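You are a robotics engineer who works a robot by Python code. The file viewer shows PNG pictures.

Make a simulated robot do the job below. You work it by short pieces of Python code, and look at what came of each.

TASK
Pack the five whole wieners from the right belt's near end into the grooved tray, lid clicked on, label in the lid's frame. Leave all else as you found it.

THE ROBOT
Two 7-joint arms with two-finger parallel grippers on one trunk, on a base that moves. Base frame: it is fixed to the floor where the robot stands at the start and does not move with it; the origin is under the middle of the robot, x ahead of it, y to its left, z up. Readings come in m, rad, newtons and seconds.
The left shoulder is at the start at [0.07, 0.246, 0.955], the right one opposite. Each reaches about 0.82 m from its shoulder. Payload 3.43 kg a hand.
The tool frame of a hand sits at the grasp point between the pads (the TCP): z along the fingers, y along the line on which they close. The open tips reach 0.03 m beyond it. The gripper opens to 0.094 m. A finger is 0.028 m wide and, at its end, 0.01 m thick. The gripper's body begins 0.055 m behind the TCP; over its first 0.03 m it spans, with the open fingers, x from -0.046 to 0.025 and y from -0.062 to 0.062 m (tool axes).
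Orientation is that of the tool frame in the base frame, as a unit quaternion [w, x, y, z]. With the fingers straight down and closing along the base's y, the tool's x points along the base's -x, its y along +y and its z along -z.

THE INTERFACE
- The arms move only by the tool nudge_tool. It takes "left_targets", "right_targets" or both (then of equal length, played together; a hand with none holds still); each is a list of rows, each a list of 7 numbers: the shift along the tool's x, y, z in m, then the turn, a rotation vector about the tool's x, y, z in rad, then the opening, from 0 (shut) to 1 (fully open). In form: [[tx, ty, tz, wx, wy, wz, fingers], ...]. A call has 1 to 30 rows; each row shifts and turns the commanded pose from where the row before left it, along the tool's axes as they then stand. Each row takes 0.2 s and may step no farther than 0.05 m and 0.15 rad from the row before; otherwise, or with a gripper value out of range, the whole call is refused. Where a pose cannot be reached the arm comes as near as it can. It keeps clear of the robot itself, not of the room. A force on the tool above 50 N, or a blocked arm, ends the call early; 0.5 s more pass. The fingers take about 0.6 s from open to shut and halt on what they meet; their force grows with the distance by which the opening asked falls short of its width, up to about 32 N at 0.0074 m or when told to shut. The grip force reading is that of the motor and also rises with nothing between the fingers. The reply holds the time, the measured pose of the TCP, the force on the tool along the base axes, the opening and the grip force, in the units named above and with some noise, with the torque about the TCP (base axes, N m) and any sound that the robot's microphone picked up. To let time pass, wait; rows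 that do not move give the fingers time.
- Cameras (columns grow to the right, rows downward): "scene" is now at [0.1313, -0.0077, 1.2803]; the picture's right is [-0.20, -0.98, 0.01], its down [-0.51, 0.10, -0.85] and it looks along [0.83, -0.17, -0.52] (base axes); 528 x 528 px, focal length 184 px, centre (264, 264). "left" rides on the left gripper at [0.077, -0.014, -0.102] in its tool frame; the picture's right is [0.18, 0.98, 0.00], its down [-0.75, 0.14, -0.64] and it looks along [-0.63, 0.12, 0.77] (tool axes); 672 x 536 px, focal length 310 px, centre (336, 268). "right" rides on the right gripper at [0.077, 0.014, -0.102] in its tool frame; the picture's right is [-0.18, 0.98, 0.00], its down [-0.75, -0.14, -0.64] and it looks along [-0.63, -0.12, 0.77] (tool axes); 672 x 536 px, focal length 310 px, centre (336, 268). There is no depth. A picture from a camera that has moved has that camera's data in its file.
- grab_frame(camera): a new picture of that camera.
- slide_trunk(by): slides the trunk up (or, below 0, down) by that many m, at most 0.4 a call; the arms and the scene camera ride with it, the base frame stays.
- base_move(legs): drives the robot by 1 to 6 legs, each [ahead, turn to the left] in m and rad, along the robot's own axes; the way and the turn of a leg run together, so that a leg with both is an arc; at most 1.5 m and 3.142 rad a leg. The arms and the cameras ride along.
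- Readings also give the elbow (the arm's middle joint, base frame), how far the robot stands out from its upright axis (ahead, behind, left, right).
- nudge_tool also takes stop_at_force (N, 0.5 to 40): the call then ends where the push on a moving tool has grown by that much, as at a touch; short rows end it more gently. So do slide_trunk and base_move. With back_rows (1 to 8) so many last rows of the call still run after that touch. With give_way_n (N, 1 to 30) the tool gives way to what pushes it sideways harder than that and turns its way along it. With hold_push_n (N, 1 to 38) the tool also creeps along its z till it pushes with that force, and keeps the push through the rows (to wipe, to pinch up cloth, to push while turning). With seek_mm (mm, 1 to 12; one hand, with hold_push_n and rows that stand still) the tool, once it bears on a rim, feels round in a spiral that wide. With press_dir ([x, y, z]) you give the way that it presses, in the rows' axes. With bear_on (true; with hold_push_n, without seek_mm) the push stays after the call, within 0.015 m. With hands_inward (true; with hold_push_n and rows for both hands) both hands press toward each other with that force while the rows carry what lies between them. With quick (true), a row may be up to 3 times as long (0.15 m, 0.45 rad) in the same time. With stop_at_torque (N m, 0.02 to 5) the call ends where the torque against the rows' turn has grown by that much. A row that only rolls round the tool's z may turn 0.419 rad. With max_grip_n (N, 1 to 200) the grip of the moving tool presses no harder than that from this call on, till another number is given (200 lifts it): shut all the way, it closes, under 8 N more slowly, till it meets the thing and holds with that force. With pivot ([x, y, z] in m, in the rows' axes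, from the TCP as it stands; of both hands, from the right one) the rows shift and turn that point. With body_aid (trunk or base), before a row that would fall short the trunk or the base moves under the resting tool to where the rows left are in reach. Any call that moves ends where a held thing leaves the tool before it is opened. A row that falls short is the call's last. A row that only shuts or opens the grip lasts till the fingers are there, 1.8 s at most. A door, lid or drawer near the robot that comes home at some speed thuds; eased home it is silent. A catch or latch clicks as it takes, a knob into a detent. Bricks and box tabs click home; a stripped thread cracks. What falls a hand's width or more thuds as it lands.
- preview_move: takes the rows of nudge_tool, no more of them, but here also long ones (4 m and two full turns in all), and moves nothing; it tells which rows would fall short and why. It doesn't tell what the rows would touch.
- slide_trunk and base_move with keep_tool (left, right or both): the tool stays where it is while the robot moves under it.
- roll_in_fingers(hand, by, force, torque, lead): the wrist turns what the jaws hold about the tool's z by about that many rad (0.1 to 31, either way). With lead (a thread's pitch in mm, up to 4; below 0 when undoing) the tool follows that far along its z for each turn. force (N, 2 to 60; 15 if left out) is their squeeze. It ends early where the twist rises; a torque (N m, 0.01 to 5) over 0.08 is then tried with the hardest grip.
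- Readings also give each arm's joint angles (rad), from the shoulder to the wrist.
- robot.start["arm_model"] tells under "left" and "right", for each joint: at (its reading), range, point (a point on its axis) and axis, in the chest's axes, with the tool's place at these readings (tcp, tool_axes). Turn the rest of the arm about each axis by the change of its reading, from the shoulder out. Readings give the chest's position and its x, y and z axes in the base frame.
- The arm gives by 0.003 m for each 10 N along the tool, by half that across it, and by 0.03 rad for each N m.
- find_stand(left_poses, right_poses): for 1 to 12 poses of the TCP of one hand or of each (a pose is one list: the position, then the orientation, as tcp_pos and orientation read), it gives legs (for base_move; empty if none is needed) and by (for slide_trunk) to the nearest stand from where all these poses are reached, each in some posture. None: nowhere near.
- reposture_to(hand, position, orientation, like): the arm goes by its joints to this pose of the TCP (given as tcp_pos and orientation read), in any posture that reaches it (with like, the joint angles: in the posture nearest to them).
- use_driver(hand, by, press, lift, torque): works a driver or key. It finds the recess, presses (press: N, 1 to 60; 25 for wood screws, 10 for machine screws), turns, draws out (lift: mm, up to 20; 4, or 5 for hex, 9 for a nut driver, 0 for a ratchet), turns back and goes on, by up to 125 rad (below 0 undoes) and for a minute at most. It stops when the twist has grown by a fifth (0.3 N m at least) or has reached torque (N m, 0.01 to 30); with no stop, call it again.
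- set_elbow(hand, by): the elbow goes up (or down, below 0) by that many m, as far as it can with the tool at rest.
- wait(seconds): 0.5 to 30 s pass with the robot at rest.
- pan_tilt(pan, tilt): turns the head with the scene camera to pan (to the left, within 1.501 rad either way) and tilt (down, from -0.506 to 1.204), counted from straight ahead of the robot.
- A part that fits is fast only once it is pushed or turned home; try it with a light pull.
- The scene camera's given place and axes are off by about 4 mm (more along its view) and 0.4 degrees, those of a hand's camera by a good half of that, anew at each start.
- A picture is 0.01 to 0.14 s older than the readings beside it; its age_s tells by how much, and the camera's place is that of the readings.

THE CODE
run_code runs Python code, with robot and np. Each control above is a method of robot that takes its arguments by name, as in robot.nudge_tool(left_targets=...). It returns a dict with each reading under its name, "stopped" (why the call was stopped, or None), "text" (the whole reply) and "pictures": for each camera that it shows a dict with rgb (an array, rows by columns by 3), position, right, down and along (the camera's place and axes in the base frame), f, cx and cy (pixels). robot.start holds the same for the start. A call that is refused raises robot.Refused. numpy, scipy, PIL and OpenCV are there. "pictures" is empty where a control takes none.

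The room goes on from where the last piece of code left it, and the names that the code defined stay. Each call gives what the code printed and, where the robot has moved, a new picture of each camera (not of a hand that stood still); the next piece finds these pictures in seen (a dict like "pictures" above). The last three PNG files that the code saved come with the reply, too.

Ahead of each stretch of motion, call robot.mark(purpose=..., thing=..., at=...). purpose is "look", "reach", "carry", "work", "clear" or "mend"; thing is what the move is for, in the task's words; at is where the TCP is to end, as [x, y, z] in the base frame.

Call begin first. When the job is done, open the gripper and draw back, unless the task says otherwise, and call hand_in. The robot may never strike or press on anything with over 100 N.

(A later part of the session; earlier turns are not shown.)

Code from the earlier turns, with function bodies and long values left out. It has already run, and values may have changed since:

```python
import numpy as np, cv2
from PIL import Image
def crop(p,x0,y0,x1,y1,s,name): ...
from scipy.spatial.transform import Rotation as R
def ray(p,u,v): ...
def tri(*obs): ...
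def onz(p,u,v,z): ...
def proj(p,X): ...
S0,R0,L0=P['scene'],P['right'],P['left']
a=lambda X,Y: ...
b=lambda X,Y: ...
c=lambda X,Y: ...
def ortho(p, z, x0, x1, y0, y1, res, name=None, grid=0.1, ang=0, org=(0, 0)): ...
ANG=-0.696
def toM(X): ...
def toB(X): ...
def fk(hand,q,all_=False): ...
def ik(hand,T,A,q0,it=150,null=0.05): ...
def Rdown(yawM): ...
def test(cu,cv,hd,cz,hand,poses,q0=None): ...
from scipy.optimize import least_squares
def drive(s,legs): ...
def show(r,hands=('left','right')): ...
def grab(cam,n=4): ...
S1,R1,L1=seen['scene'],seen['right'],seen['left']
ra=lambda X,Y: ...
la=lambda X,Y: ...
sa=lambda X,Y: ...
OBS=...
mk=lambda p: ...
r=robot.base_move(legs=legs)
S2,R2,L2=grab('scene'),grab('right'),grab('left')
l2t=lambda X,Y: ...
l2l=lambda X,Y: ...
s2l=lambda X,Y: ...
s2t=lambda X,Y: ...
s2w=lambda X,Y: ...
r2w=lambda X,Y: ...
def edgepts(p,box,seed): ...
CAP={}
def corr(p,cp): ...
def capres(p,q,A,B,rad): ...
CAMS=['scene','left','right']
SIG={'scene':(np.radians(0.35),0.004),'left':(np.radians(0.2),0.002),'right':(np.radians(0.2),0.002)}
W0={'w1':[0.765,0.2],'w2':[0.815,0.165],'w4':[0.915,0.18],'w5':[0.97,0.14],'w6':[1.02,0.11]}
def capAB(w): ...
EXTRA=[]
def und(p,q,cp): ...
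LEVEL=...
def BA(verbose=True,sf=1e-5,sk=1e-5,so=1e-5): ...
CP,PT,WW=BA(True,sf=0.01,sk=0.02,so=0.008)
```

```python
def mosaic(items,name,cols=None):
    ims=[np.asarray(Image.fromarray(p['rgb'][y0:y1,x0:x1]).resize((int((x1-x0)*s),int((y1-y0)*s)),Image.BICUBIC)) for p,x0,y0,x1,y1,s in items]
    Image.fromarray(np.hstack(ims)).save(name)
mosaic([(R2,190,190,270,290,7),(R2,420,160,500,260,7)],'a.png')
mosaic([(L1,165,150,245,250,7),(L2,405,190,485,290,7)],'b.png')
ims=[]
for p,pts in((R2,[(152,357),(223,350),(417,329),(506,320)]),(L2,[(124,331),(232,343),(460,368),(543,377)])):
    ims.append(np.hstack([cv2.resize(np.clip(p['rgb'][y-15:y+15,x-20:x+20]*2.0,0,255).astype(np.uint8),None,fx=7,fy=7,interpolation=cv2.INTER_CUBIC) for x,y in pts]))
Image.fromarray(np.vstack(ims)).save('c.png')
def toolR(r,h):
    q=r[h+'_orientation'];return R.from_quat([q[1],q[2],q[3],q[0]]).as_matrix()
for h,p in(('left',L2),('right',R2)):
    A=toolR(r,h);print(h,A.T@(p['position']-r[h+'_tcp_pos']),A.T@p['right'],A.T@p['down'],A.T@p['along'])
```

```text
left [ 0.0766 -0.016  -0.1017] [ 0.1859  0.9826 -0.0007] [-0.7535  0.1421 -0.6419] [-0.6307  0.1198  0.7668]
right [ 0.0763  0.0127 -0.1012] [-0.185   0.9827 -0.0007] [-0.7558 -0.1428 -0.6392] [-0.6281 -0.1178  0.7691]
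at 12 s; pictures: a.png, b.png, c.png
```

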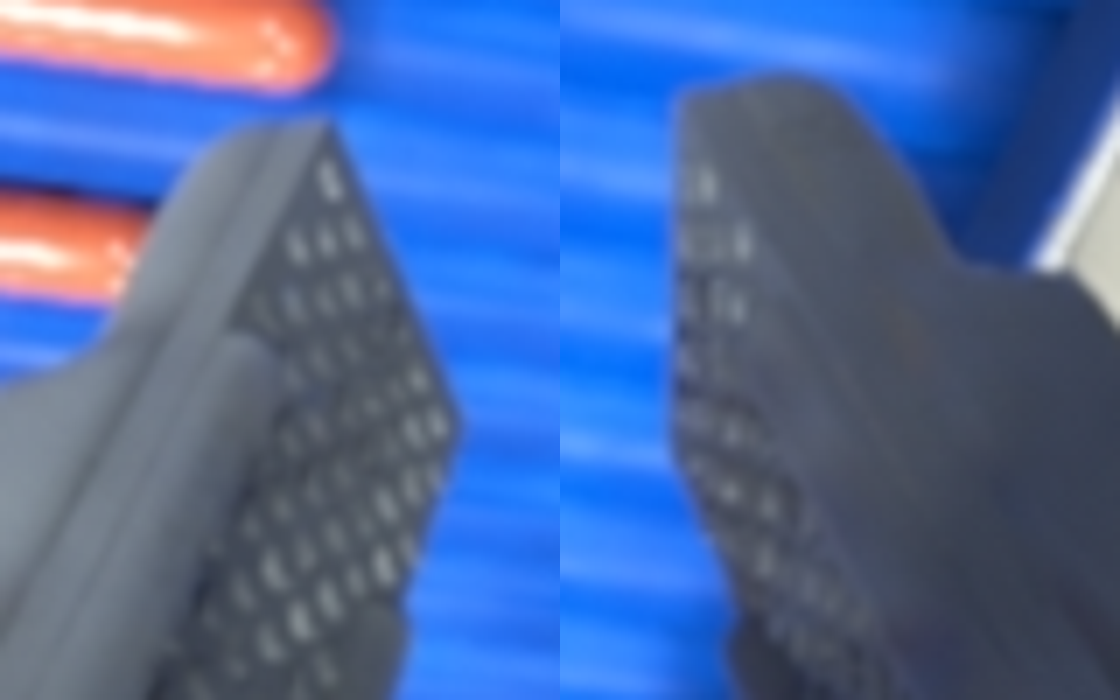

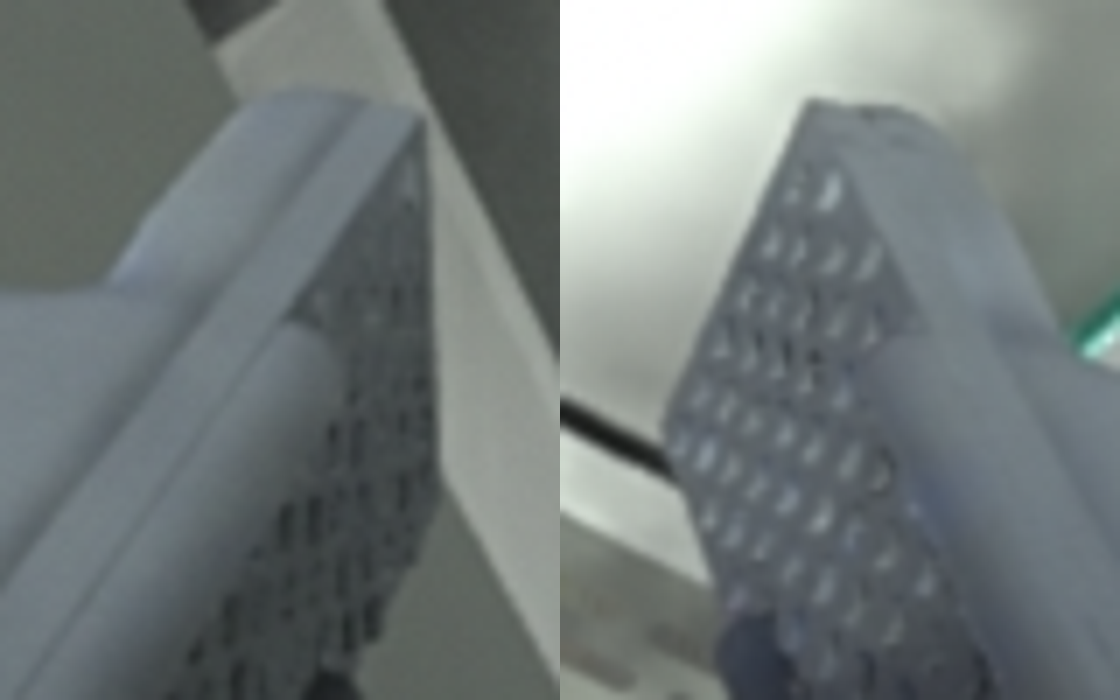

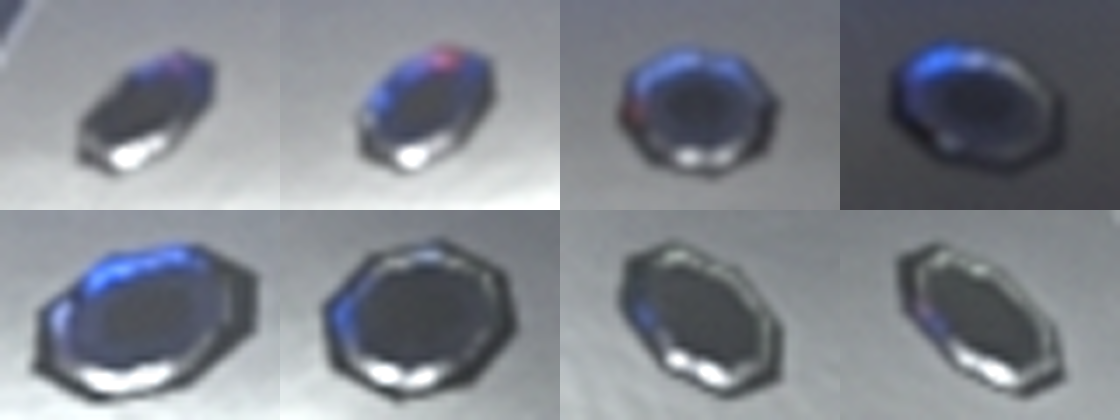

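```python
g=robot.grab_frame(camera='left');print(g.keys());print(g['text'])
NOM={}
for h,sg in(('left',1),('right',-1)):
    B=np.c_[[0.184*sg,0.9829,0],[-0.7540,0.1412*sg,-0.6415],[-0.6305,0.1181*sg,0.7671]];U,_,V=np.linalg.svd(B);B=U@V
    NOM[h]=dict(position=np.array([0.077,-0.0143*sg,-0.1017]),right=B[:,0],down=B[:,1],along=B[:,2],f=310.5,cx=336.,cy=268.)
TIP={'right':[(190+329/7,190+116/7),(190+464/7,190+425/7),(420+(676-560)/7,160+94/7),(420+(671-560)/7,160+452/7)],
     'left':[(165+426/7,150+112/7),(165+443/7,150+490/7),(405+(807-560)/7,190+98/7),(405+(660-560)/7,190+428/7)]}
SCR={'right':[(132+147/7,342+112/7),(203+(427-280)/7,335+110/7),(397+(700-560)/7,314+110/7),(486+(977-840)/7,305+107/7)],
     'left':[(104+146/7,316+(322-210)/7),(212+(420-280)/7,328+(320-210)/7),(440+(702-560)/7,353+(320-210)/7),(523+(982-840)/7,362+(320-210)/7)]}
def tipP(h,g_):
    w=0.0472 if h=='left' else 0.047
    w+=g_[3]
    return np.array([[g_[0],-w,g_[2]],[g_[1],-w,g_[2]],[g_[0],w,g_[2]],[g_[1],w,g_[2]]])
def scrP(s_):return np.array([[s_[0],-s_[1],s_[3]],[s_[0],-s_[2],s_[3]],[s_[0],s_[2],s_[3]],[s_[0],s_[1],s_[3]]])
def ff(x):
    res=[]
    for i,h in enumerate(('left','right')):
        cp=x[6*i:6*i+6];cam=corr(NOM[h],cp)
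        res+=[(cp-CP[h][:6])/np.r_[[0.0025]*3,0.0017,0.0017,0.003],((proj(cam,tipP(h,x[12:16]))-TIP[h])/0.5).ravel(),((proj(cam,scrP(x[16:20]))-SCR[h])/0.4).ravel()]
    res.append([(x[12]+x[13])/0.0005,(x[14]-0.03)/0.001,x[15]/0.0005])
    return np.concatenate(res)
s=least_squares(ff,np.r_[np.zeros(12),0.014,-0.014,0.03,0,0.025,0.04,0.02,-0.06],x_scale=0.001)
print(s.cost,np.degrees(s.x[0:3]),s.x[3:6]*1e3,np.degrees(s.x[6:9]),s.x[9:12]*1e3,s.x[12:]);print(s.fun.round(1))
GEO=s.x[12:]
```

```text
dict_keys(['stopped', 'text', 'taken', 'pictures'])
taken
10.00853307696323 [0.0152 0.0682 0.0016] [1.544  1.1664 7.5289] [ 0.1116 -0.2367 -0.4578] [-0.1012  1.7779 -2.7807] [ 0.0136 -0.0134  0.0301  0.0004  0.0244  0.0387  0.0212 -0.0637]
[-0.5 -0.1 -1.5  0.8  0.8  1.2 -0.7 -0.  -1.   1.9  0.6 -0.4  0.4 -0.8  0.4 -0.2 -0.2 -0.2  0.1 -0.  -0.   0.2  0.2 -0.3 -0.7  0.4  1.1  0.9  1.1
  0.2  0.3 -0.4 -0.3  0.2 -1.3 -0.8 -0.3  0.6  0.3 -0.4 -0.1  0.2  0.2 -0.1  0.3  0.1  0.8]
at 12 s; pictures: none, as the robot has not moved
```

```python
G0=np.array([0.0135,-0.0135,0.030,0.0003])
def extip(cp):
    return np.concatenate([((proj(corr(NOM[h],cp[h][:6]),tipP(h,G0))-TIP[h])/0.9).ravel() for h in('left','right')])
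EXTRA[:]=[extip]
LEVEL[3]=['lid_nr','lid_nl','lid_fr','lid_fl']
SIG={'scene':(np.radians(0.4),0.004),'left':(np.radians(0.25),0.0025),'right':(np.radians(0.25),0.0025)}
CP,PT,WW=BA(True,so=0.003)
C=lambda p,cam=None:corr(p,CP[cam or p['cam']][:6])
ortho(C(L2),PT['tray_nr'][2],0.66,0.92,0.60,0.82,0.00025,'a.png',ang=ANG,grid=0.02)
ortho(C(R1),PT['tray_nr'][2],0.66,0.92,0.60,0.82,0.00025,'b.png',ang=ANG,grid=0.02)
ortho(C(R2),0.952,0.8,1.06,0.05,0.55,0.0005,'c.png',ang=ANG,grid=0.05)
```

```text
COST 77.64153257408427 odo [-1.3865  1.7979 -2.1326 -0.5076 -0.4038  0.0996]
scene [ 0.12 -0.56 -0.13] [-2.  -0.5 12.2  0.   0. ] +- [0.15 0.14 0.11] [1.5 1.9 1.6 0.  0. ]
left [0.06 0.31 0.08] [ 0.8  1.4  7.7 -0.  -0. ] +- [0.17 0.13 0.1 ] [0.4 0.5 0.6 0.  0. ]
right [ 0.04 -0.07 -0.44] [-0.6  1.6 -2.5  0.   0. ] +- [0.13 0.13 0.12] [0.4 0.5 0.6 0.  0. ]
lab_nr [0.6068 0.6698 0.8379] [1.  0.9 1.5] [0.4, 0.3, 0.5, 0.5, 0.2]
lab_nl [0.605  0.7409 0.8383] [1.1 1.  1.5] [0.1, 0.2, 0.3, 0.4, 0.6]
lab_fr [0.6573 0.6716 0.8382] [1.  0.9 1.5] [0.5, 0.1, 1.1, 0.2, 0.3]
lab_fl [0.6554 0.7421 0.8382] [1.1 0.9 1.5] [0.3, 0.2, 0.5, 0.4, 0.3, 0.7]
blk_nr [0.6316 0.6623 0.8357] [1.  0.9 1.6] [0.4, 0.4]
blk_nl [0.6297 0.7493 0.8358] [1.1 1.  1.6] [0.2, 0.2, 0.1]
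blk_fr [0.689  0.6636 0.8357] [1.  0.9 1.6] [0.8, 0.1, 0.5]
blk_fl [0.6873 0.7505 0.8357] [1.1 0.9 1.6] [0.4, 0.4, 0.4]
tray_nr [0.7105 0.6564 0.8351] [1.  0.8 1.7] [0.3, 0.4, 0.5, 0.4, 0.7]
tray_nl [0.708  0.7725 0.835 ] [1.2 1.  1.7] [0.7, 0.4, 0.5, 0.3]
tray_fr [0.8806 0.6607 0.8348] [1.3 1.  1.7] [0.7, 1.0, 0.8, 0.4]
tray_fl [0.8787 0.7795 0.835 ] [1.7 1.  1.7] [0.1, 0.3, 0.4, 0.7]
rail_nl [0.6488 0.5983 0.9564] [0.9 0.8 1.2] [0.1, 0.4, 0.5, 0.1]
table_nr [0.6953 0.6402 0.8059] [1.1 0.9 1.9] [0.2, 0.0, 0.4]
lid_nr [0.7148 1.0053 0.8171] [2.1 1.9 2.4] [0.4, 0.4, 0.5]
lid_nl [0.7124 1.1931 0.8172] [2.9 2.9 2.4] [0.1, 0.1]
lid_fl [0.8445 1.1952 0.8172] [3.5 2.5 2.4] [0.1, 0.1, 0.3, 0.2]
lid_fr [0.8466 1.0088 0.8173] [2.9 1.9 2.4] [0.6, 0.4, 0.1]
fr_nr [0.74   1.0142 0.8237] [2.8 2.4 3.5] [0.0, 0.1]
fr_nl [0.7391 1.0759 0.8218] [3.1 2.7 3.5] [0.0, 0.1]
h_c [0.7784 1.0995 0.8351] [3.3 2.6 3.2] [0.0, 0.1, 0.2]
w1 [0.7703 0.2072 0.9534 0.025  0.0699 0.0089] [0.1]
w2 [0.8207 0.1791 0.9534 0.0231 0.0701 0.009 ] [0.18, 0.32]
w4 [0.9209 0.1962 0.9535 0.0223 0.0702 0.009 ] [0.1, 0.23]
w5 [0.9714 0.1527 0.9535 0.021  0.07   0.0089] [0.14, 0.21]
w6 [1.0208 0.1236 0.9535 0.0191 0.0698 0.0088] [0.15, 0.16]
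at 12 s; pictures: a.png, b.png, c.png
```

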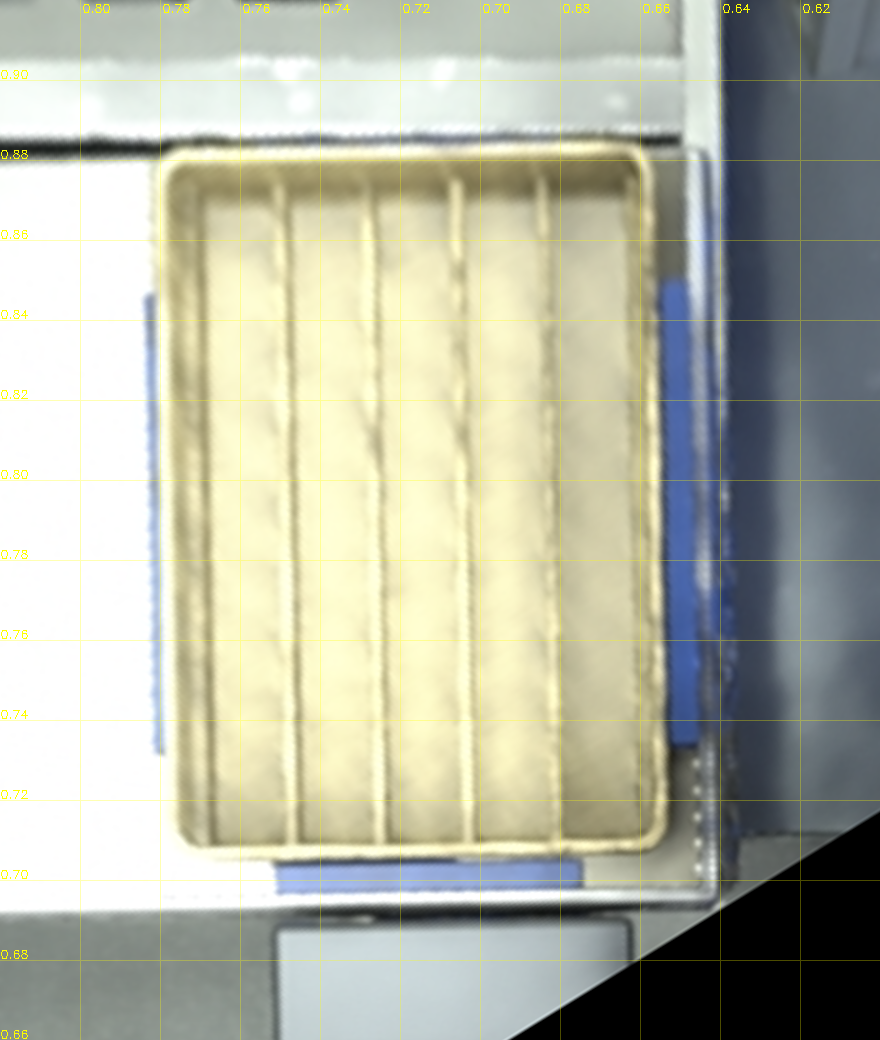

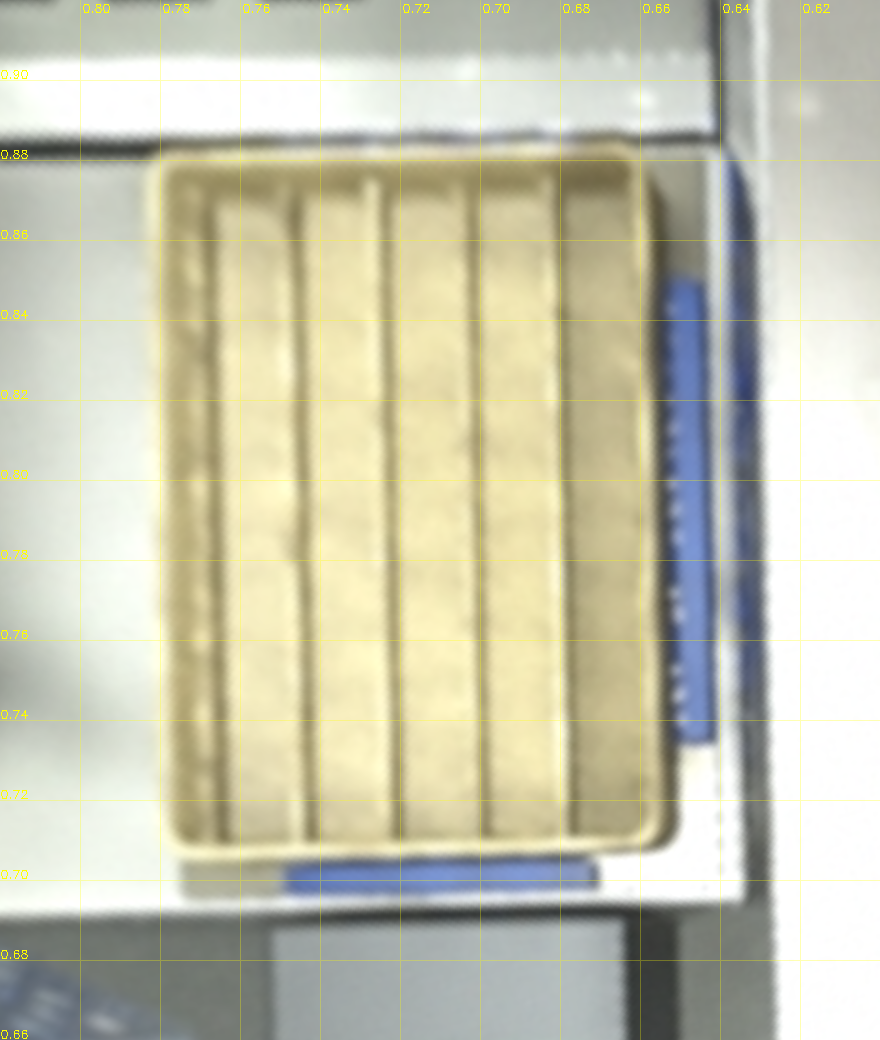

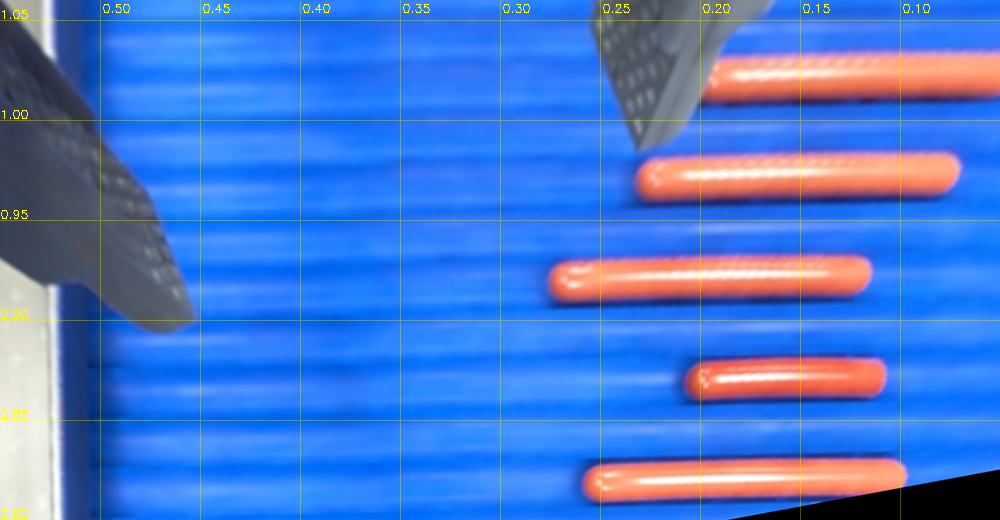

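```python
TRAYB=toB([0.795,0.7167,0.835])
ANG=-0.6745
CP,PT,WW=BA(False,so=0.003)
TRAY=toM(TRAYB);print('tray',TRAY)
for n in PT:print(n,PT[n])
for n in WW:print(n,WW[n])
from scipy.spatial.transform import Slerp
from scipy.ndimage import uniform_filter1d
ST=dict(r);OPEN={'left':1.0,'right':1.0};WMAX=0.094
def pose(h):return np.array(ST[h+'_tcp_pos']),toolR(ST,h)
def dense(h,wps,blend=0.04,vl=0.048,vr=0.14):
    # wps: (posM, rot(base matrix or yaw deg) or None, opening m or None); returns dense path parametrised in row units
    p,A=pose(h);o=OPEN[h];Ps=[p];Qs=[R.from_matrix(A)];Os=[o]
    for w in wps:
        Ps.append(toB(w[0]))
        Qs.append(Qs[-1] if w[1] is None else R.from_matrix(Rdown(w[1]) if np.isscalar(w[1]) else w[1]))
        Os.append(Os[-1] if len(w)<3 or w[2] is None else min(1,w[2]/WMAX))
    V=[]
    for i in range(len(wps)):
        rv=(Qs[i].inv()*Qs[i+1]).as_rotvec();L=max(np.linalg.norm(Ps[i+1]-Ps[i])/vl,np.linalg.norm(rv)/vr,0.02);n=max(2,int(L*100))
        t=np.arange(n)/n;q=(Qs[i]*R.from_rotvec(np.outer(t,rv))).as_quat()
        V.append(np.c_[Ps[i]+np.outer(t,Ps[i+1]-Ps[i]),q,Os[i]+t*(Os[i+1]-Os[i])])
    V.append(np.r_[Ps[-1],Qs[-1].as_quat(),Os[-1]][None]);V=np.vstack(V)
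    for i in range(1,len(V)):
        if V[i,3:7]@V[i-1,3:7]<0:V[i,3:7]*=-1
    k=int(blend/vl*100)
    if k>1 and len(wps)>1:
        V=np.vstack([np.repeat(V[:1],k+1,0),V,np.repeat(V[-1:],k+1,0)]);V=uniform_filter1d(V,2*k+1,axis=0,mode='nearest')
    Q=R.from_quat(V[:,3:7]);ds=np.maximum(np.linalg.norm(np.diff(V[:,:3],axis=0),axis=1)/vl,(Q[:-1].inv()*Q[1:]).magnitude()/vr)+1e-7
    return np.r_[0,np.cumsum(ds)],V
def prof(n):
    w=np.ones(n);ramp=[0.35,0.75]
    for i,a_ in enumerate(ramp):
        if i<n:w[i]=min(w[i],a_);w[-1-i]=min(w[-1-i],a_*0.85)
    return w
def plan(paths,speed=1.0,nmin=1,blend=0.04):
    D={h:dense(h,w,blend) for h,w in paths.items()};L=max(d[0][-1] for d in D.values())/speed;n=nmin
    while prof(n).sum()<L:n+=1
    t=np.r_[0,np.cumsum(prof(n))];t/=t[-1];out={};tr={}
    for h,(s_,V) in D.items():
        W=np.c_[tuple(np.interp(t*s_[-1],s_,V[:,j]) for j in range(8))];Q=R.from_quat(W[:,3:7]);rows=[]
        for i in range(n):
            rows.append([*Q[i].inv().apply(W[i+1,:3]-W[i,:3]).tolist(),*(Q[i].inv()*Q[i+1]).as_rotvec().tolist(),float(np.clip(W[i+1,7],0,1))])
        out[h+'_targets']=rows;tr[h]=toM(W[:,:3])
    return out,tr
def send(rows,quiet=False,**kw):
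    r=robot.nudge_tool(**rows,**kw);ST.update(r)
    hs=[k.split('_')[0] for k in rows]
    for h in hs:OPEN[h]=rows[h+'_targets'][-1][6]
    if not quiet:show(r,hs)
    known=('t:','left_','right_','trunk','robot x','stands','chest','head')
    for l in r['text'].split('\n'):
        if not l.startswith(known):print('  >>',l)
    return r
def go(paths,speed=1.0,nmin=1,blend=0.04,hold=0,**kw):
    rows,tr=plan(paths,speed,nmin,blend)
    for k in rows:rows[k]+=[[0,0,0,0,0,0,rows[k][-1][6]]]*hold
    return send(rows,**kw)
def grip(h,w,n=1,**kw):return send({h+'_targets':[[0,0,0,0,0,0,min(1,w/WMAX)]]*n},**kw)
LID=np.mean([PT[k] for k in('lid_nr','lid_nl','lid_fl','lid_fr')],0);print('lid',LID)
w=WW['w1']
paths={'right':[([w[0],w[1],1.02],90,0.036)],'left':[([LID[0],LID[1],0.96],180,0.06)]}
rows,tr=plan(paths);print(len(rows['left_targets']));print(robot.preview_move(**rows)['text'])
```

```text
COST 77.64153257322916 odo [-1.3865  1.7979 -2.1326 -0.5076 -0.4037  0.0996]
scene [ 0.12 -0.56 -0.13] [-2.  -0.5 12.2  0.   0. ] +- [0.15 0.14 0.11] [1.5 1.9 1.6 0.  0. ]
left [0.06 0.31 0.08] [ 0.8  1.4  7.7 -0.  -0. ] +- [0.17 0.13 0.1 ] [0.4 0.5 0.6 0.  0. ]
right [ 0.04 -0.07 -0.44] [-0.6  1.6 -2.5  0.   0. ] +- [0.13 0.13 0.12] [0.4 0.5 0.6 0.  0. ]
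tray [0.8102 0.6994 0.835 ]
lab_nr [0.6211 0.6566 0.8379]
lab_nl [0.6208 0.7277 0.8383]
lab_fr [0.6716 0.6573 0.8382]
lab_fl [0.6712 0.7278 0.8382]
blk_nr [0.6457 0.6486 0.8357]
blk_nl [0.6456 0.7356 0.8358]
blk_fr [0.7031 0.6486 0.8357]
blk_fl [0.7033 0.7356 0.8357]
tray_nr [0.7244 0.6409 0.8351]
tray_nl [0.7244 0.7571 0.835 ]
tray_fr [0.8946 0.6416 0.8348]
tray_fl [0.8953 0.7604 0.835 ]
rail_nl [0.6616 0.5842 0.9564]
table_nr [0.7089 0.6251 0.8059]
lid_nr [0.7363 0.9897 0.8171]
lid_nl [0.7379 1.1775 0.8172]
lid_fl [0.87   1.1768 0.8172]
lid_fr [0.8681 0.9904 0.8173]
fr_nr [0.7616 0.9981 0.8237]
fr_nl [0.7621 1.0598 0.8218]
h_c [0.8019 1.0825 0.8351]
w1 [0.7746 0.1906 0.9534 0.0035 0.0699 0.0089]
w2 [0.8244 0.1614 0.9534 0.0016 0.0701 0.009 ]
w4 [0.9249 0.1764 0.9535 0.0008 0.0702 0.009 ]
w5 [ 0.9745  0.1318  0.9535 -0.0005  0.07    0.0089]
w6 [ 1.0232  0.1016  0.9535 -0.0024  0.0698  0.0088]
lid [0.8031 1.0836 0.8172]
16
every row is in reach
at 12 s; pictures: scene
```

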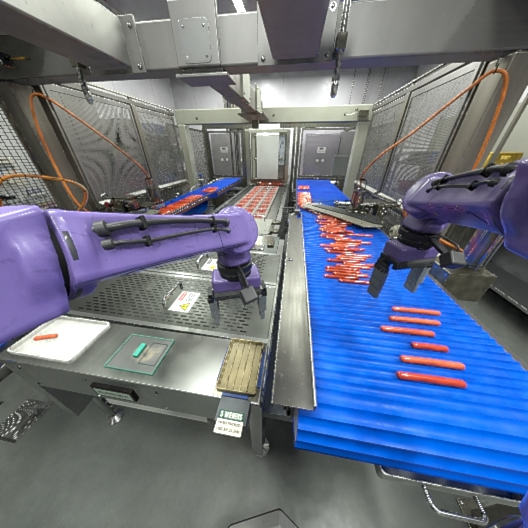

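```python
robot.mark(purpose='reach',thing='first whole wiener',at=toB([w[0],w[1],0.98]).tolist())
r=send(rows)
def ang(h):
    A=toolR(ST,h);x=toM(A[:,0]);return round(float(np.degrees(np.arctan2(x[1],x[0]))),2),toM(A[:,2])
print(ang('right'),ang('left'),r['chest position'])
```

```text
t 15.6 stopped: None
  right M [0.7732 0.1897 1.0206] F [0.2, -0.1, -0.4] T [-0.01, -0.02, -0.01] w 0.037 g 0.0 q [2.642, -0.236, -1.002, 2.183, 0.979, -1.15, 0.897] elb [0.6  0.42 1.38]
  left M [0.8035 1.0823 0.9596] F [0.4, 0.3, 1.0] T [0.02, 0.06, -0.01] w 0.0588 g 0.1 q [2.119, 0.393, 0.314, 1.009, -0.113, -1.401, 0.099] elb [0.5  0.97 1.25]
  >> left joints allow a turn about the tool's z of: [3.491, -3.316]
  >> right joints allow a turn about the tool's z of: [1.047, -4.189]
(90.19, array([-0.0054,  0.0026, -1.    ])) (-179.78, array([-0.0019, -0.0007, -1.    ])) [0.5885, 0.2178, 1.1346]
at 16 s; pictures: scene, right, left
```

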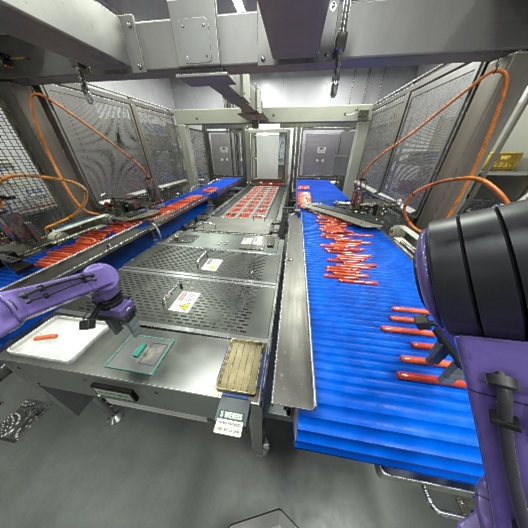

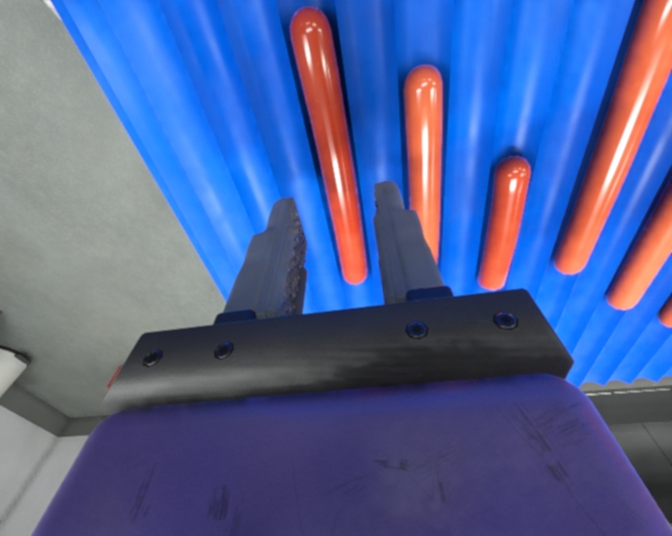

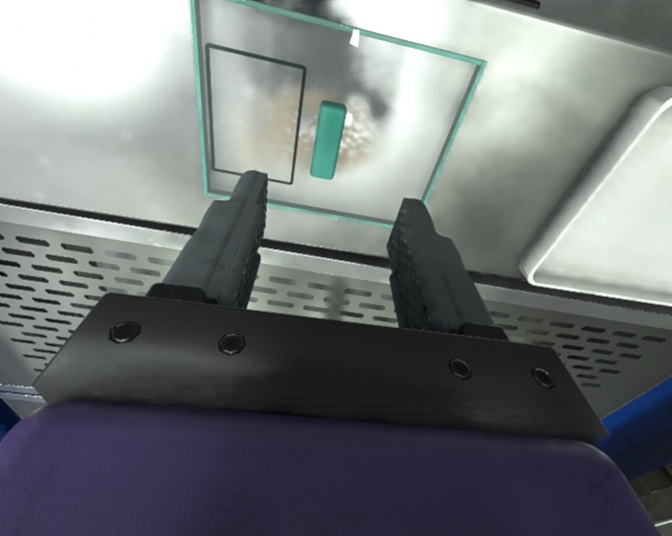

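```python
def G(cam,n=4):
    p=grab(cam,n);p['cam']=cam;return p
R3,L3=G('right'),G('left')
CAP['w1'].append((R3,edgepts(R3,(280,0,374,295),(335,150))))
CAP['w2'].append((R3,edgepts(R3,(398,50,450,200),(425,120))))
CAP['w4'].append((R3,edgepts(R3,(545,0,672,282),(610,160))))
CAP['w5'].append((R3,edgepts(R3,(595,200,672,320),(640,260))))
crop(L3,180,0,500,240,3.5,'a.png')
crop(R3,560,340,672,420,8,'b.png')
ortho(C(L3),0.817,0.70,0.90,0.96,1.21,0.00025,'c.png',ang=ANG,grid=0.02)
CP,PT,WW=BA(True,so=0.003)
```

```text
COST 111.48446551825008 odo [-1.256   2.3114 -1.7643 -1.149  -0.2046  0.2348]
scene [ 0.1  -0.56 -0.19] [-2.  -1.  11.7  0.  -0. ] +- [0.15 0.13 0.1 ] [1.5 1.8 1.5 0.  0. ]
left [0.06 0.28 0.03] [ 0.8  1.4  7.8 -0.  -0. ] +- [0.16 0.12 0.09] [0.4 0.5 0.5 0.  0. ]
right [-0.02 -0.21 -0.55] [-0.2  1.5 -2.9  0.   0. ] +- [0.11 0.11 0.1 ] [0.4 0.4 0.5 0.  0. ]
lab_nr [0.6212 0.6563 0.8372] [0.9 0.9 1.4] [0.4, 0.3, 0.5, 0.6, 0.2]
lab_nl [0.6209 0.7275 0.8375] [1.  0.9 1.4] [0.2, 0.2, 0.3, 0.4, 0.5]
lab_fr [0.6718 0.657  0.8374] [0.9 0.8 1.4] [0.5, 0.0, 1.1, 0.2, 0.2]
lab_fl [0.6714 0.7276 0.8374] [1.  0.9 1.4] [0.3, 0.2, 0.5, 0.4, 0.3, 0.7]
blk_nr [0.6458 0.6483 0.8349] [0.9 0.8 1.5] [0.4, 0.4]
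blk_nl [0.6458 0.7354 0.8351] [1.  0.9 1.5] [0.2, 0.1, 0.1]
blk_fr [0.7034 0.6483 0.835 ] [0.9 0.8 1.5] [0.8, 0.1, 0.5]
blk_fl [0.7036 0.7354 0.835 ] [1.1 0.9 1.5] [0.4, 0.5, 0.4]
tray_nr [0.7247 0.6406 0.8345] [0.9 0.8 1.6] [0.4, 0.4, 0.5, 0.4, 0.7]
tray_nl [0.7247 0.7569 0.8343] [1.2 1.  1.7] [0.7, 0.4, 0.5, 0.3]
tray_fr [0.8953 0.6413 0.8342] [1.3 0.9 1.7] [0.6, 1.0, 0.7, 0.4]
tray_fl [0.8959 0.7604 0.8343] [1.6 1.  1.7] [0.2, 0.3, 0.4, 0.7]
rail_nl [0.6614 0.5838 0.9562] [0.8 0.8 1.2] [0.1, 0.5, 0.5, 0.2]
table_nr [0.7093 0.6247 0.8051] [1.  0.9 1.8] [0.2, 0.0, 0.4]
lid_nr [0.7366 0.9904 0.8156] [2.1 1.9 2.2] [0.4, 0.4, 0.6]
lid_nl [0.7381 1.1786 0.8157] [2.9 2.9 2.3] [0.1, 0.1]
lid_fl [0.8706 1.178  0.8157] [3.5 2.5 2.3] [0.2, 0.1, 0.3, 0.1]
lid_fr [0.8687 0.9914 0.8158] [2.8 1.9 2.2] [0.7, 0.5, 0.1]
fr_nr [0.7619 0.9987 0.8224] [2.8 2.4 3.5] [0.0, 0.1]
fr_nl [0.7624 1.0606 0.8204] [3.1 2.7 3.4] [0.0, 0.1]
h_c [0.8023 1.0834 0.8338] [3.3 2.5 3.1] [0.0, 0.1, 0.2]
w1 [0.7753 0.1902 0.9541 0.002  0.07   0.0091] [0.15, 0.58]
w2 [0.8244 0.1602 0.9541 0.0111 0.0702 0.009 ] [0.15, 0.44, 0.4]
w4 [0.9251 0.1751 0.9541 0.0027 0.0707 0.0088] [0.11, 0.24, 0.44]
w5 [ 0.9749  0.1302  0.9543 -0.0011  0.0707  0.0086] [0.15, 0.26, 0.26]
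w6 [1.0238 0.1003 0.9542 0.0001 0.0702 0.0088] [0.16, 0.16]
at 16 s; pictures: a.png, b.png, c.png
```

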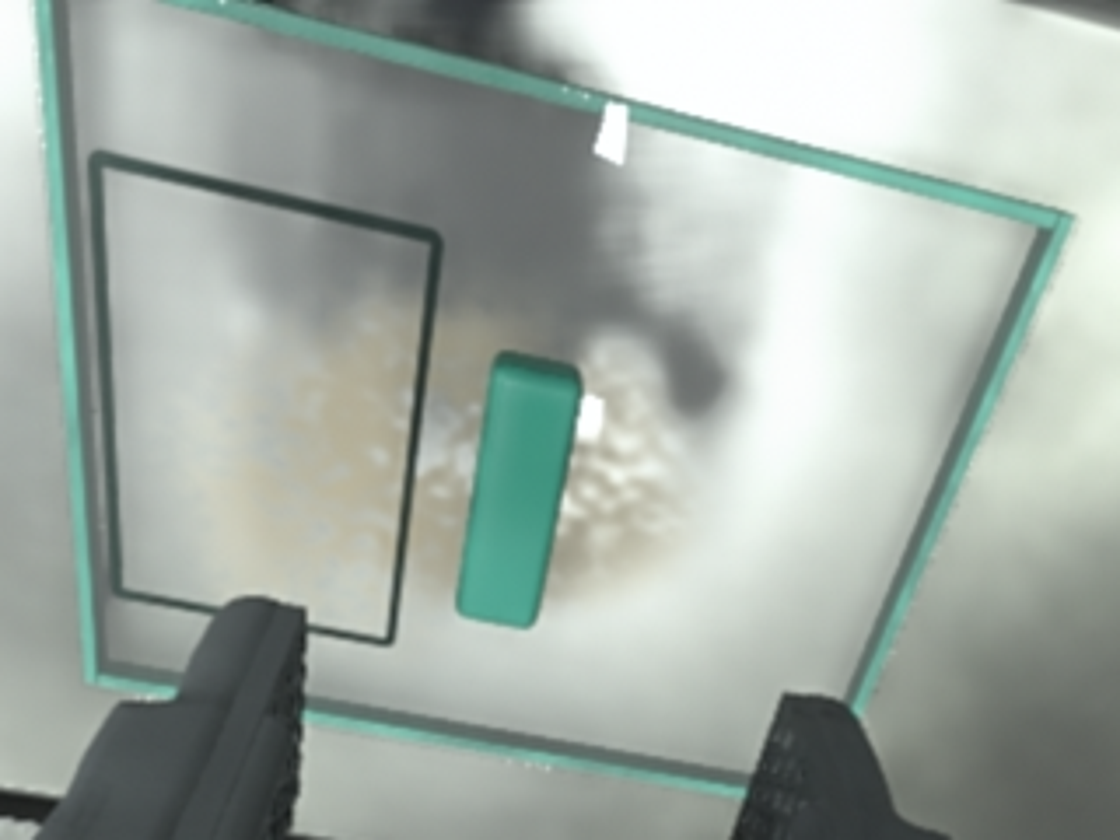

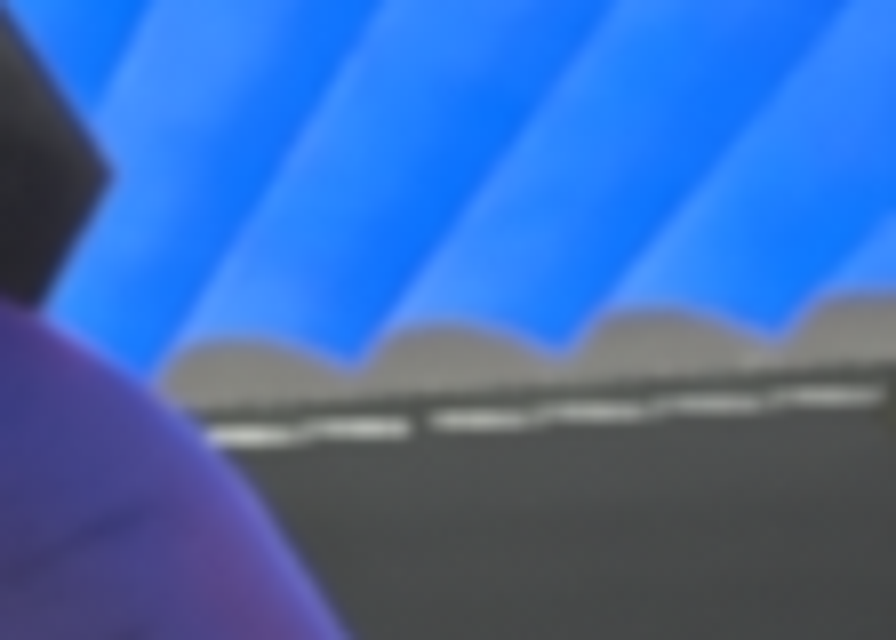

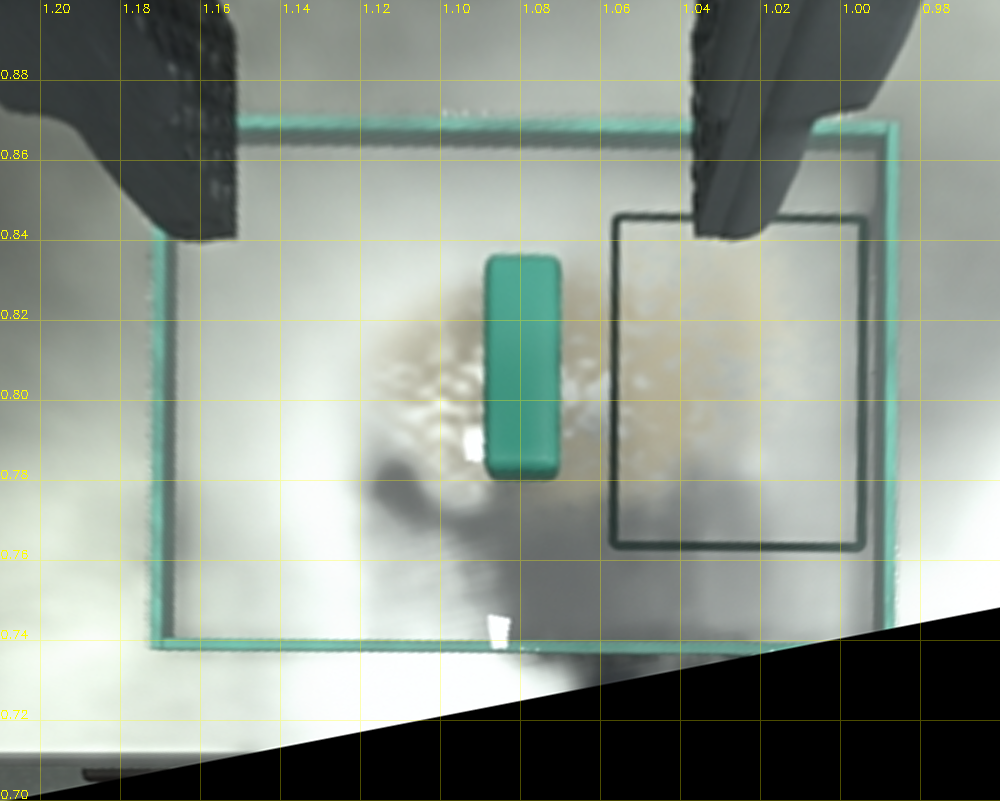

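```python
w=WW['w1'];ZG=0.9803
r=go({'right':[([w[0],w[1],ZG],90,0.032)]},speed=0.4)
r=grip('right',0,max_grip_n=8)
```

```text
t 17.1 stopped: None
  right M [0.777  0.1903 0.9825] F [-0.6, -0.6, 2.2] T [0.1, 0.03, 0.03] w 0.0339 g 0.4 q [2.587, -0.175, -0.946, 2.206, 1.009, -1.005, 0.819] elb [0.62 0.41 1.37]
  >> right joints allow a turn about the tool's z of: [2.269, -4.363]
t 18.7 stopped: None
  right M [0.777  0.1903 0.9826] F [-0.6, -0.2, 3.9] T [-0.04, -0.06, -0.05] w 0.0172 g 7.9 q [2.587, -0.173, -0.946, 2.203, 1.005, -1.012, 0.822] elb [0.62 0.41 1.37]
  >> right joints allow a turn about the tool's z of: [2.269, -4.363]
at 19 s; pictures: scene, right
```

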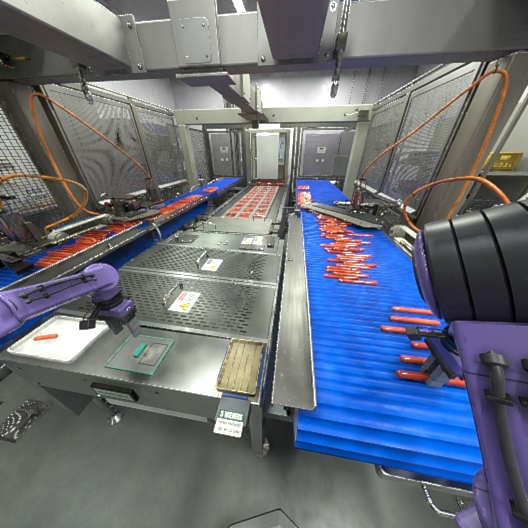

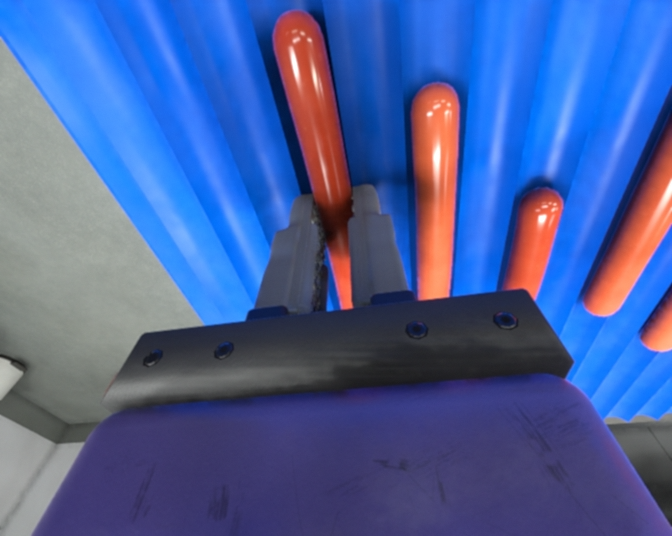

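```python
R4=G('right')
crop(R4,270,160,410,280,8,'a.png')
cam=corr(NOM['right'],CP['right'][:6])
for z in(0.028,0.03,0.032,0.034):print(z,[((proj(cam,[0.0135,y,z])-[270,160])*8).round() for y in(-0.0089,0.0089)])
q=edgepts(R4,(400,70,475,200),(437,140));CAP['w2'].append((R4,q))
CAP['w4'].append((R4,edgepts(R4,(570,100,672,325),(630,240))))
# sphere-end triangulation for height
def fitcap(obs,w0,fixr=None):
    def f(w):
        A,B=capAB(w);return np.r_[np.concatenate([capres(C(p),q,A,B,w[5]) for p,q in obs]),(w[4]-0.07)/0.0005,(w[5]-0.009)/0.0002]
    s=least_squares(f,w0,x_scale=0.001);return s.x,s.fun.std()
for n in('w1','w2','w4'):print(n,fitcap([o for o in CAP[n] if o[0]['cam']=='right'],WW[n]))
```

```text
0.028 [array([355., 288.]), array([657., 239.])]
0.03 [array([357., 272.]), array([656., 223.])]
0.032 [array([360., 257.]), array([655., 208.])]
0.034 [array([362., 242.]), array([654., 193.])]
w1 (array([0.7754, 0.1899, 0.9544, 0.0024, 0.0699, 0.0091]), np.float64(0.5743502125885185))
w2 (array([0.8251, 0.1595, 0.9507, 0.0142, 0.0702, 0.0092]), np.float64(0.5766116914416748))
w4 (array([ 0.9253,  0.1752,  0.9537, -0.0037,  0.0707,  0.0087]), np.float64(0.5697289371520836))
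at 19 s; pictures: a.png
```

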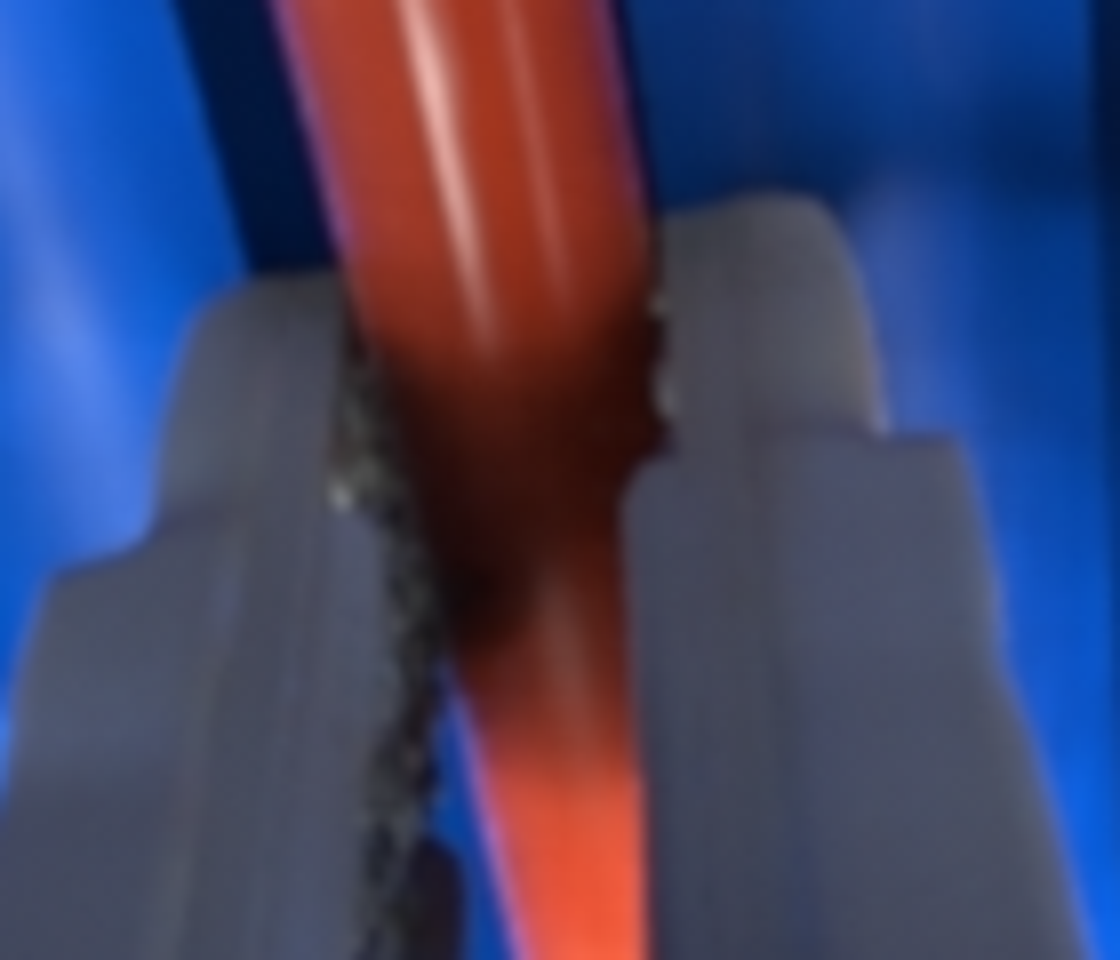

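```python
def mount(h,p):
    A=toolR(ST,h);print(h,A.T@(p['position']-ST[h+'_tcp_pos']),A.T@p['right'],A.T@p['down'],A.T@p['along'])
mount('right',R4);mount('left',L3);show(ST)
GV=[TRAY[1]+k*0.0236 for k in(2,1,0,-1,-2)]
robot.mark(purpose='carry',thing='first whole wiener',at=toB([TRAY[0],GV[0],0.868]).tolist())
p=toM(ST['right_tcp_pos'])
r=go({'right':[([p[0],p[1],1.025],90,0)]},speed=0.4)
```

```text
right [ 0.0763  0.015  -0.1004] [-0.1842  0.9828  0.0015] [-0.7553 -0.1406 -0.6401] [-0.629  -0.119   0.7682]
left [ 0.0777 -0.0144 -0.1024] [ 0.1849  0.9828 -0.0016] [-0.7545  0.1409 -0.6411] [-0.6299  0.1197  0.7674]
t 18.7 stopped: None
  left M [0.8033 1.0824 0.9596] F [-0.2, -0.7, 0.0] T [0.01, -0.01, -0.02] w 0.0588 g 0.0 q [2.119, 0.393, 0.314, 1.009, -0.113, -1.401, 0.099] elb [0.5  0.97 1.25]
  right M [0.777  0.1903 0.9826] F [-0.6, -0.2, 3.9] T [-0.04, -0.06, -0.05] w 0.0172 g 7.9 q [2.587, -0.173, -0.946, 2.203, 1.005, -1.012, 0.822] elb [0.62 0.41 1.37]
t 20.2 stopped: None
  right M [0.7755 0.1906 1.0242] F [0.1, -0.1, -0.2] T [0.01, -0.01, 0.0] w 0.0169 g 7.7 q [2.642, -0.239, -1.0, 2.176, 0.979, -1.154, 0.911] elb [0.6  0.42 1.38]
  >> right joints allow a turn about the tool's z of: [1.047, -4.189]
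at 20 s; pictures: scene, right
```

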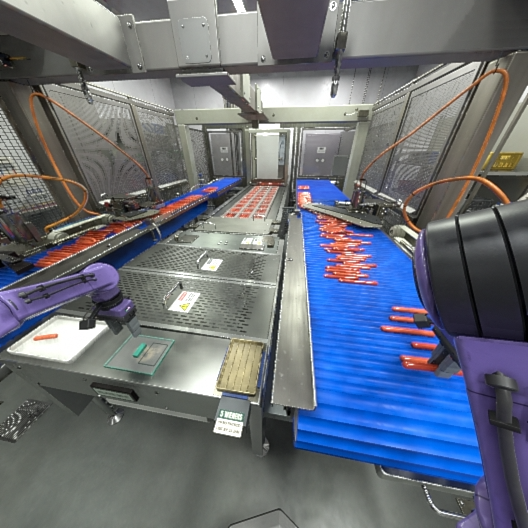

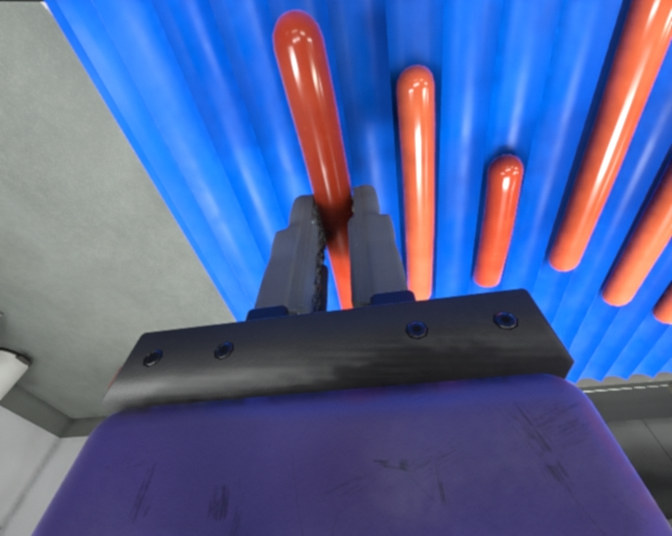

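```python
paths={'right':[([0.785,0.32,1.05],110,0),([TRAY[0],GV[0]-0.02,1.05],175,0),([TRAY[0],GV[0],0.89],180,0)]}
rows,tr=plan(paths,blend=0.06);print(tr['right']);pv=robot.preview_move(**rows)['text'];print(pv)
if 'every row' in pv: r=send(rows);print(ang('right'))
```

```text
[[0.7755 0.1906 1.0242]
 [0.7766 0.2061 1.0273]
 [0.7791 0.2394 1.0339]
 [0.7823 0.2837 1.0423]
 [0.7854 0.3286 1.0478]
 [0.7883 0.3737 1.05  ]
 [0.7911 0.4189 1.05  ]
 [0.7939 0.4641 1.05  ]
 [0.7967 0.5093 1.05  ]
 [0.7995 0.5545 1.05  ]
 [0.8024 0.5998 1.05  ]
 [0.8052 0.645  1.05  ]
 [0.8079 0.6899 1.0472]
 [0.8099 0.7249 1.0206]
 [0.8102 0.7358 0.977 ]
 [0.8102 0.7414 0.932 ]
 [0.8102 0.745  0.9034]
 [0.8102 0.7466 0.89  ]]
right hand would fall short: row 5, 6, 7 (row 5: the arm would meet the robot's body; short by 0.047 m and 0.122 rad; another posture of the arm reaches the last pose; with body_aid the robot looks for a place from which the rows are in reach)
at 20 s; pictures: scene
```

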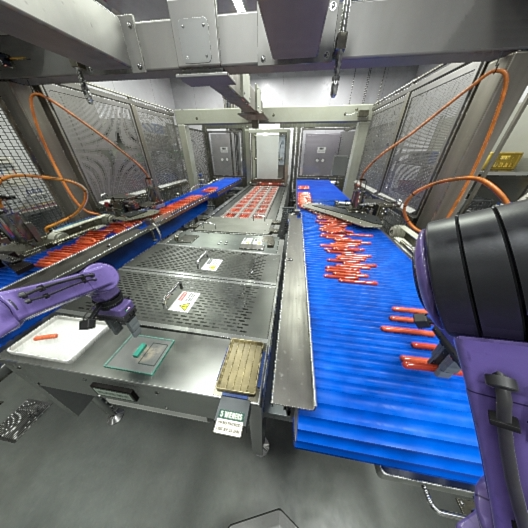

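```python
for ub in(0.81,0.83,0.85,0.88):
    paths={'right':[([ub,0.32,1.035],110,0),([ub+0.01,0.48,1.045],137,0),([TRAY[0],GV[0]-0.03,1.04],175,0),([TRAY[0],GV[0],0.89],180,0)]}
    rows,tr=plan(paths,blend=0.06);pv=robot.preview_move(**rows)['text'];print(ub,pv)
    if 'every row' in pv:break
if 'every row' in pv: print(tr['right']);r=send(rows);print(ang('right'))
```

```text
0.81 every row is in reach
[[0.7755 0.1906 1.0242]
 [0.7797 0.2067 1.0255]
 [0.7889 0.241  1.0284]
 [0.8006 0.2869 1.0322]
 [0.8091 0.3336 1.0357]
 [0.8138 0.3807 1.0388]
 [0.8167 0.4278 1.0417]
 [0.8184 0.4753 1.0436]
 [0.8181 0.5228 1.044 ]
 [0.8163 0.5703 1.0431]
 [0.8143 0.6178 1.0421]
 [0.8123 0.6653 1.0407]
 [0.8107 0.7081 1.0223]
 [0.8102 0.7286 0.9802]
 [0.8102 0.7379 0.9336]
 [0.8102 0.7439 0.9039]
 [0.8102 0.7466 0.89  ]]
t 24.0 stopped: None
  right M [0.808  0.749  0.8893] F [-1.0, 0.0, -0.3] T [0.0, 0.02, 0.0] w 0.0169 g 7.4 q [2.121, -0.253, 0.565, 1.262, -0.155, -1.087, 1.424] elb [0.68 0.5  1.26]
  >> right joints allow a turn about the tool's z of: [0.524, -5.061]
(-179.78, array([ 0.0019,  0.0007, -1.    ]))
at 24 s; pictures: scene, right
```

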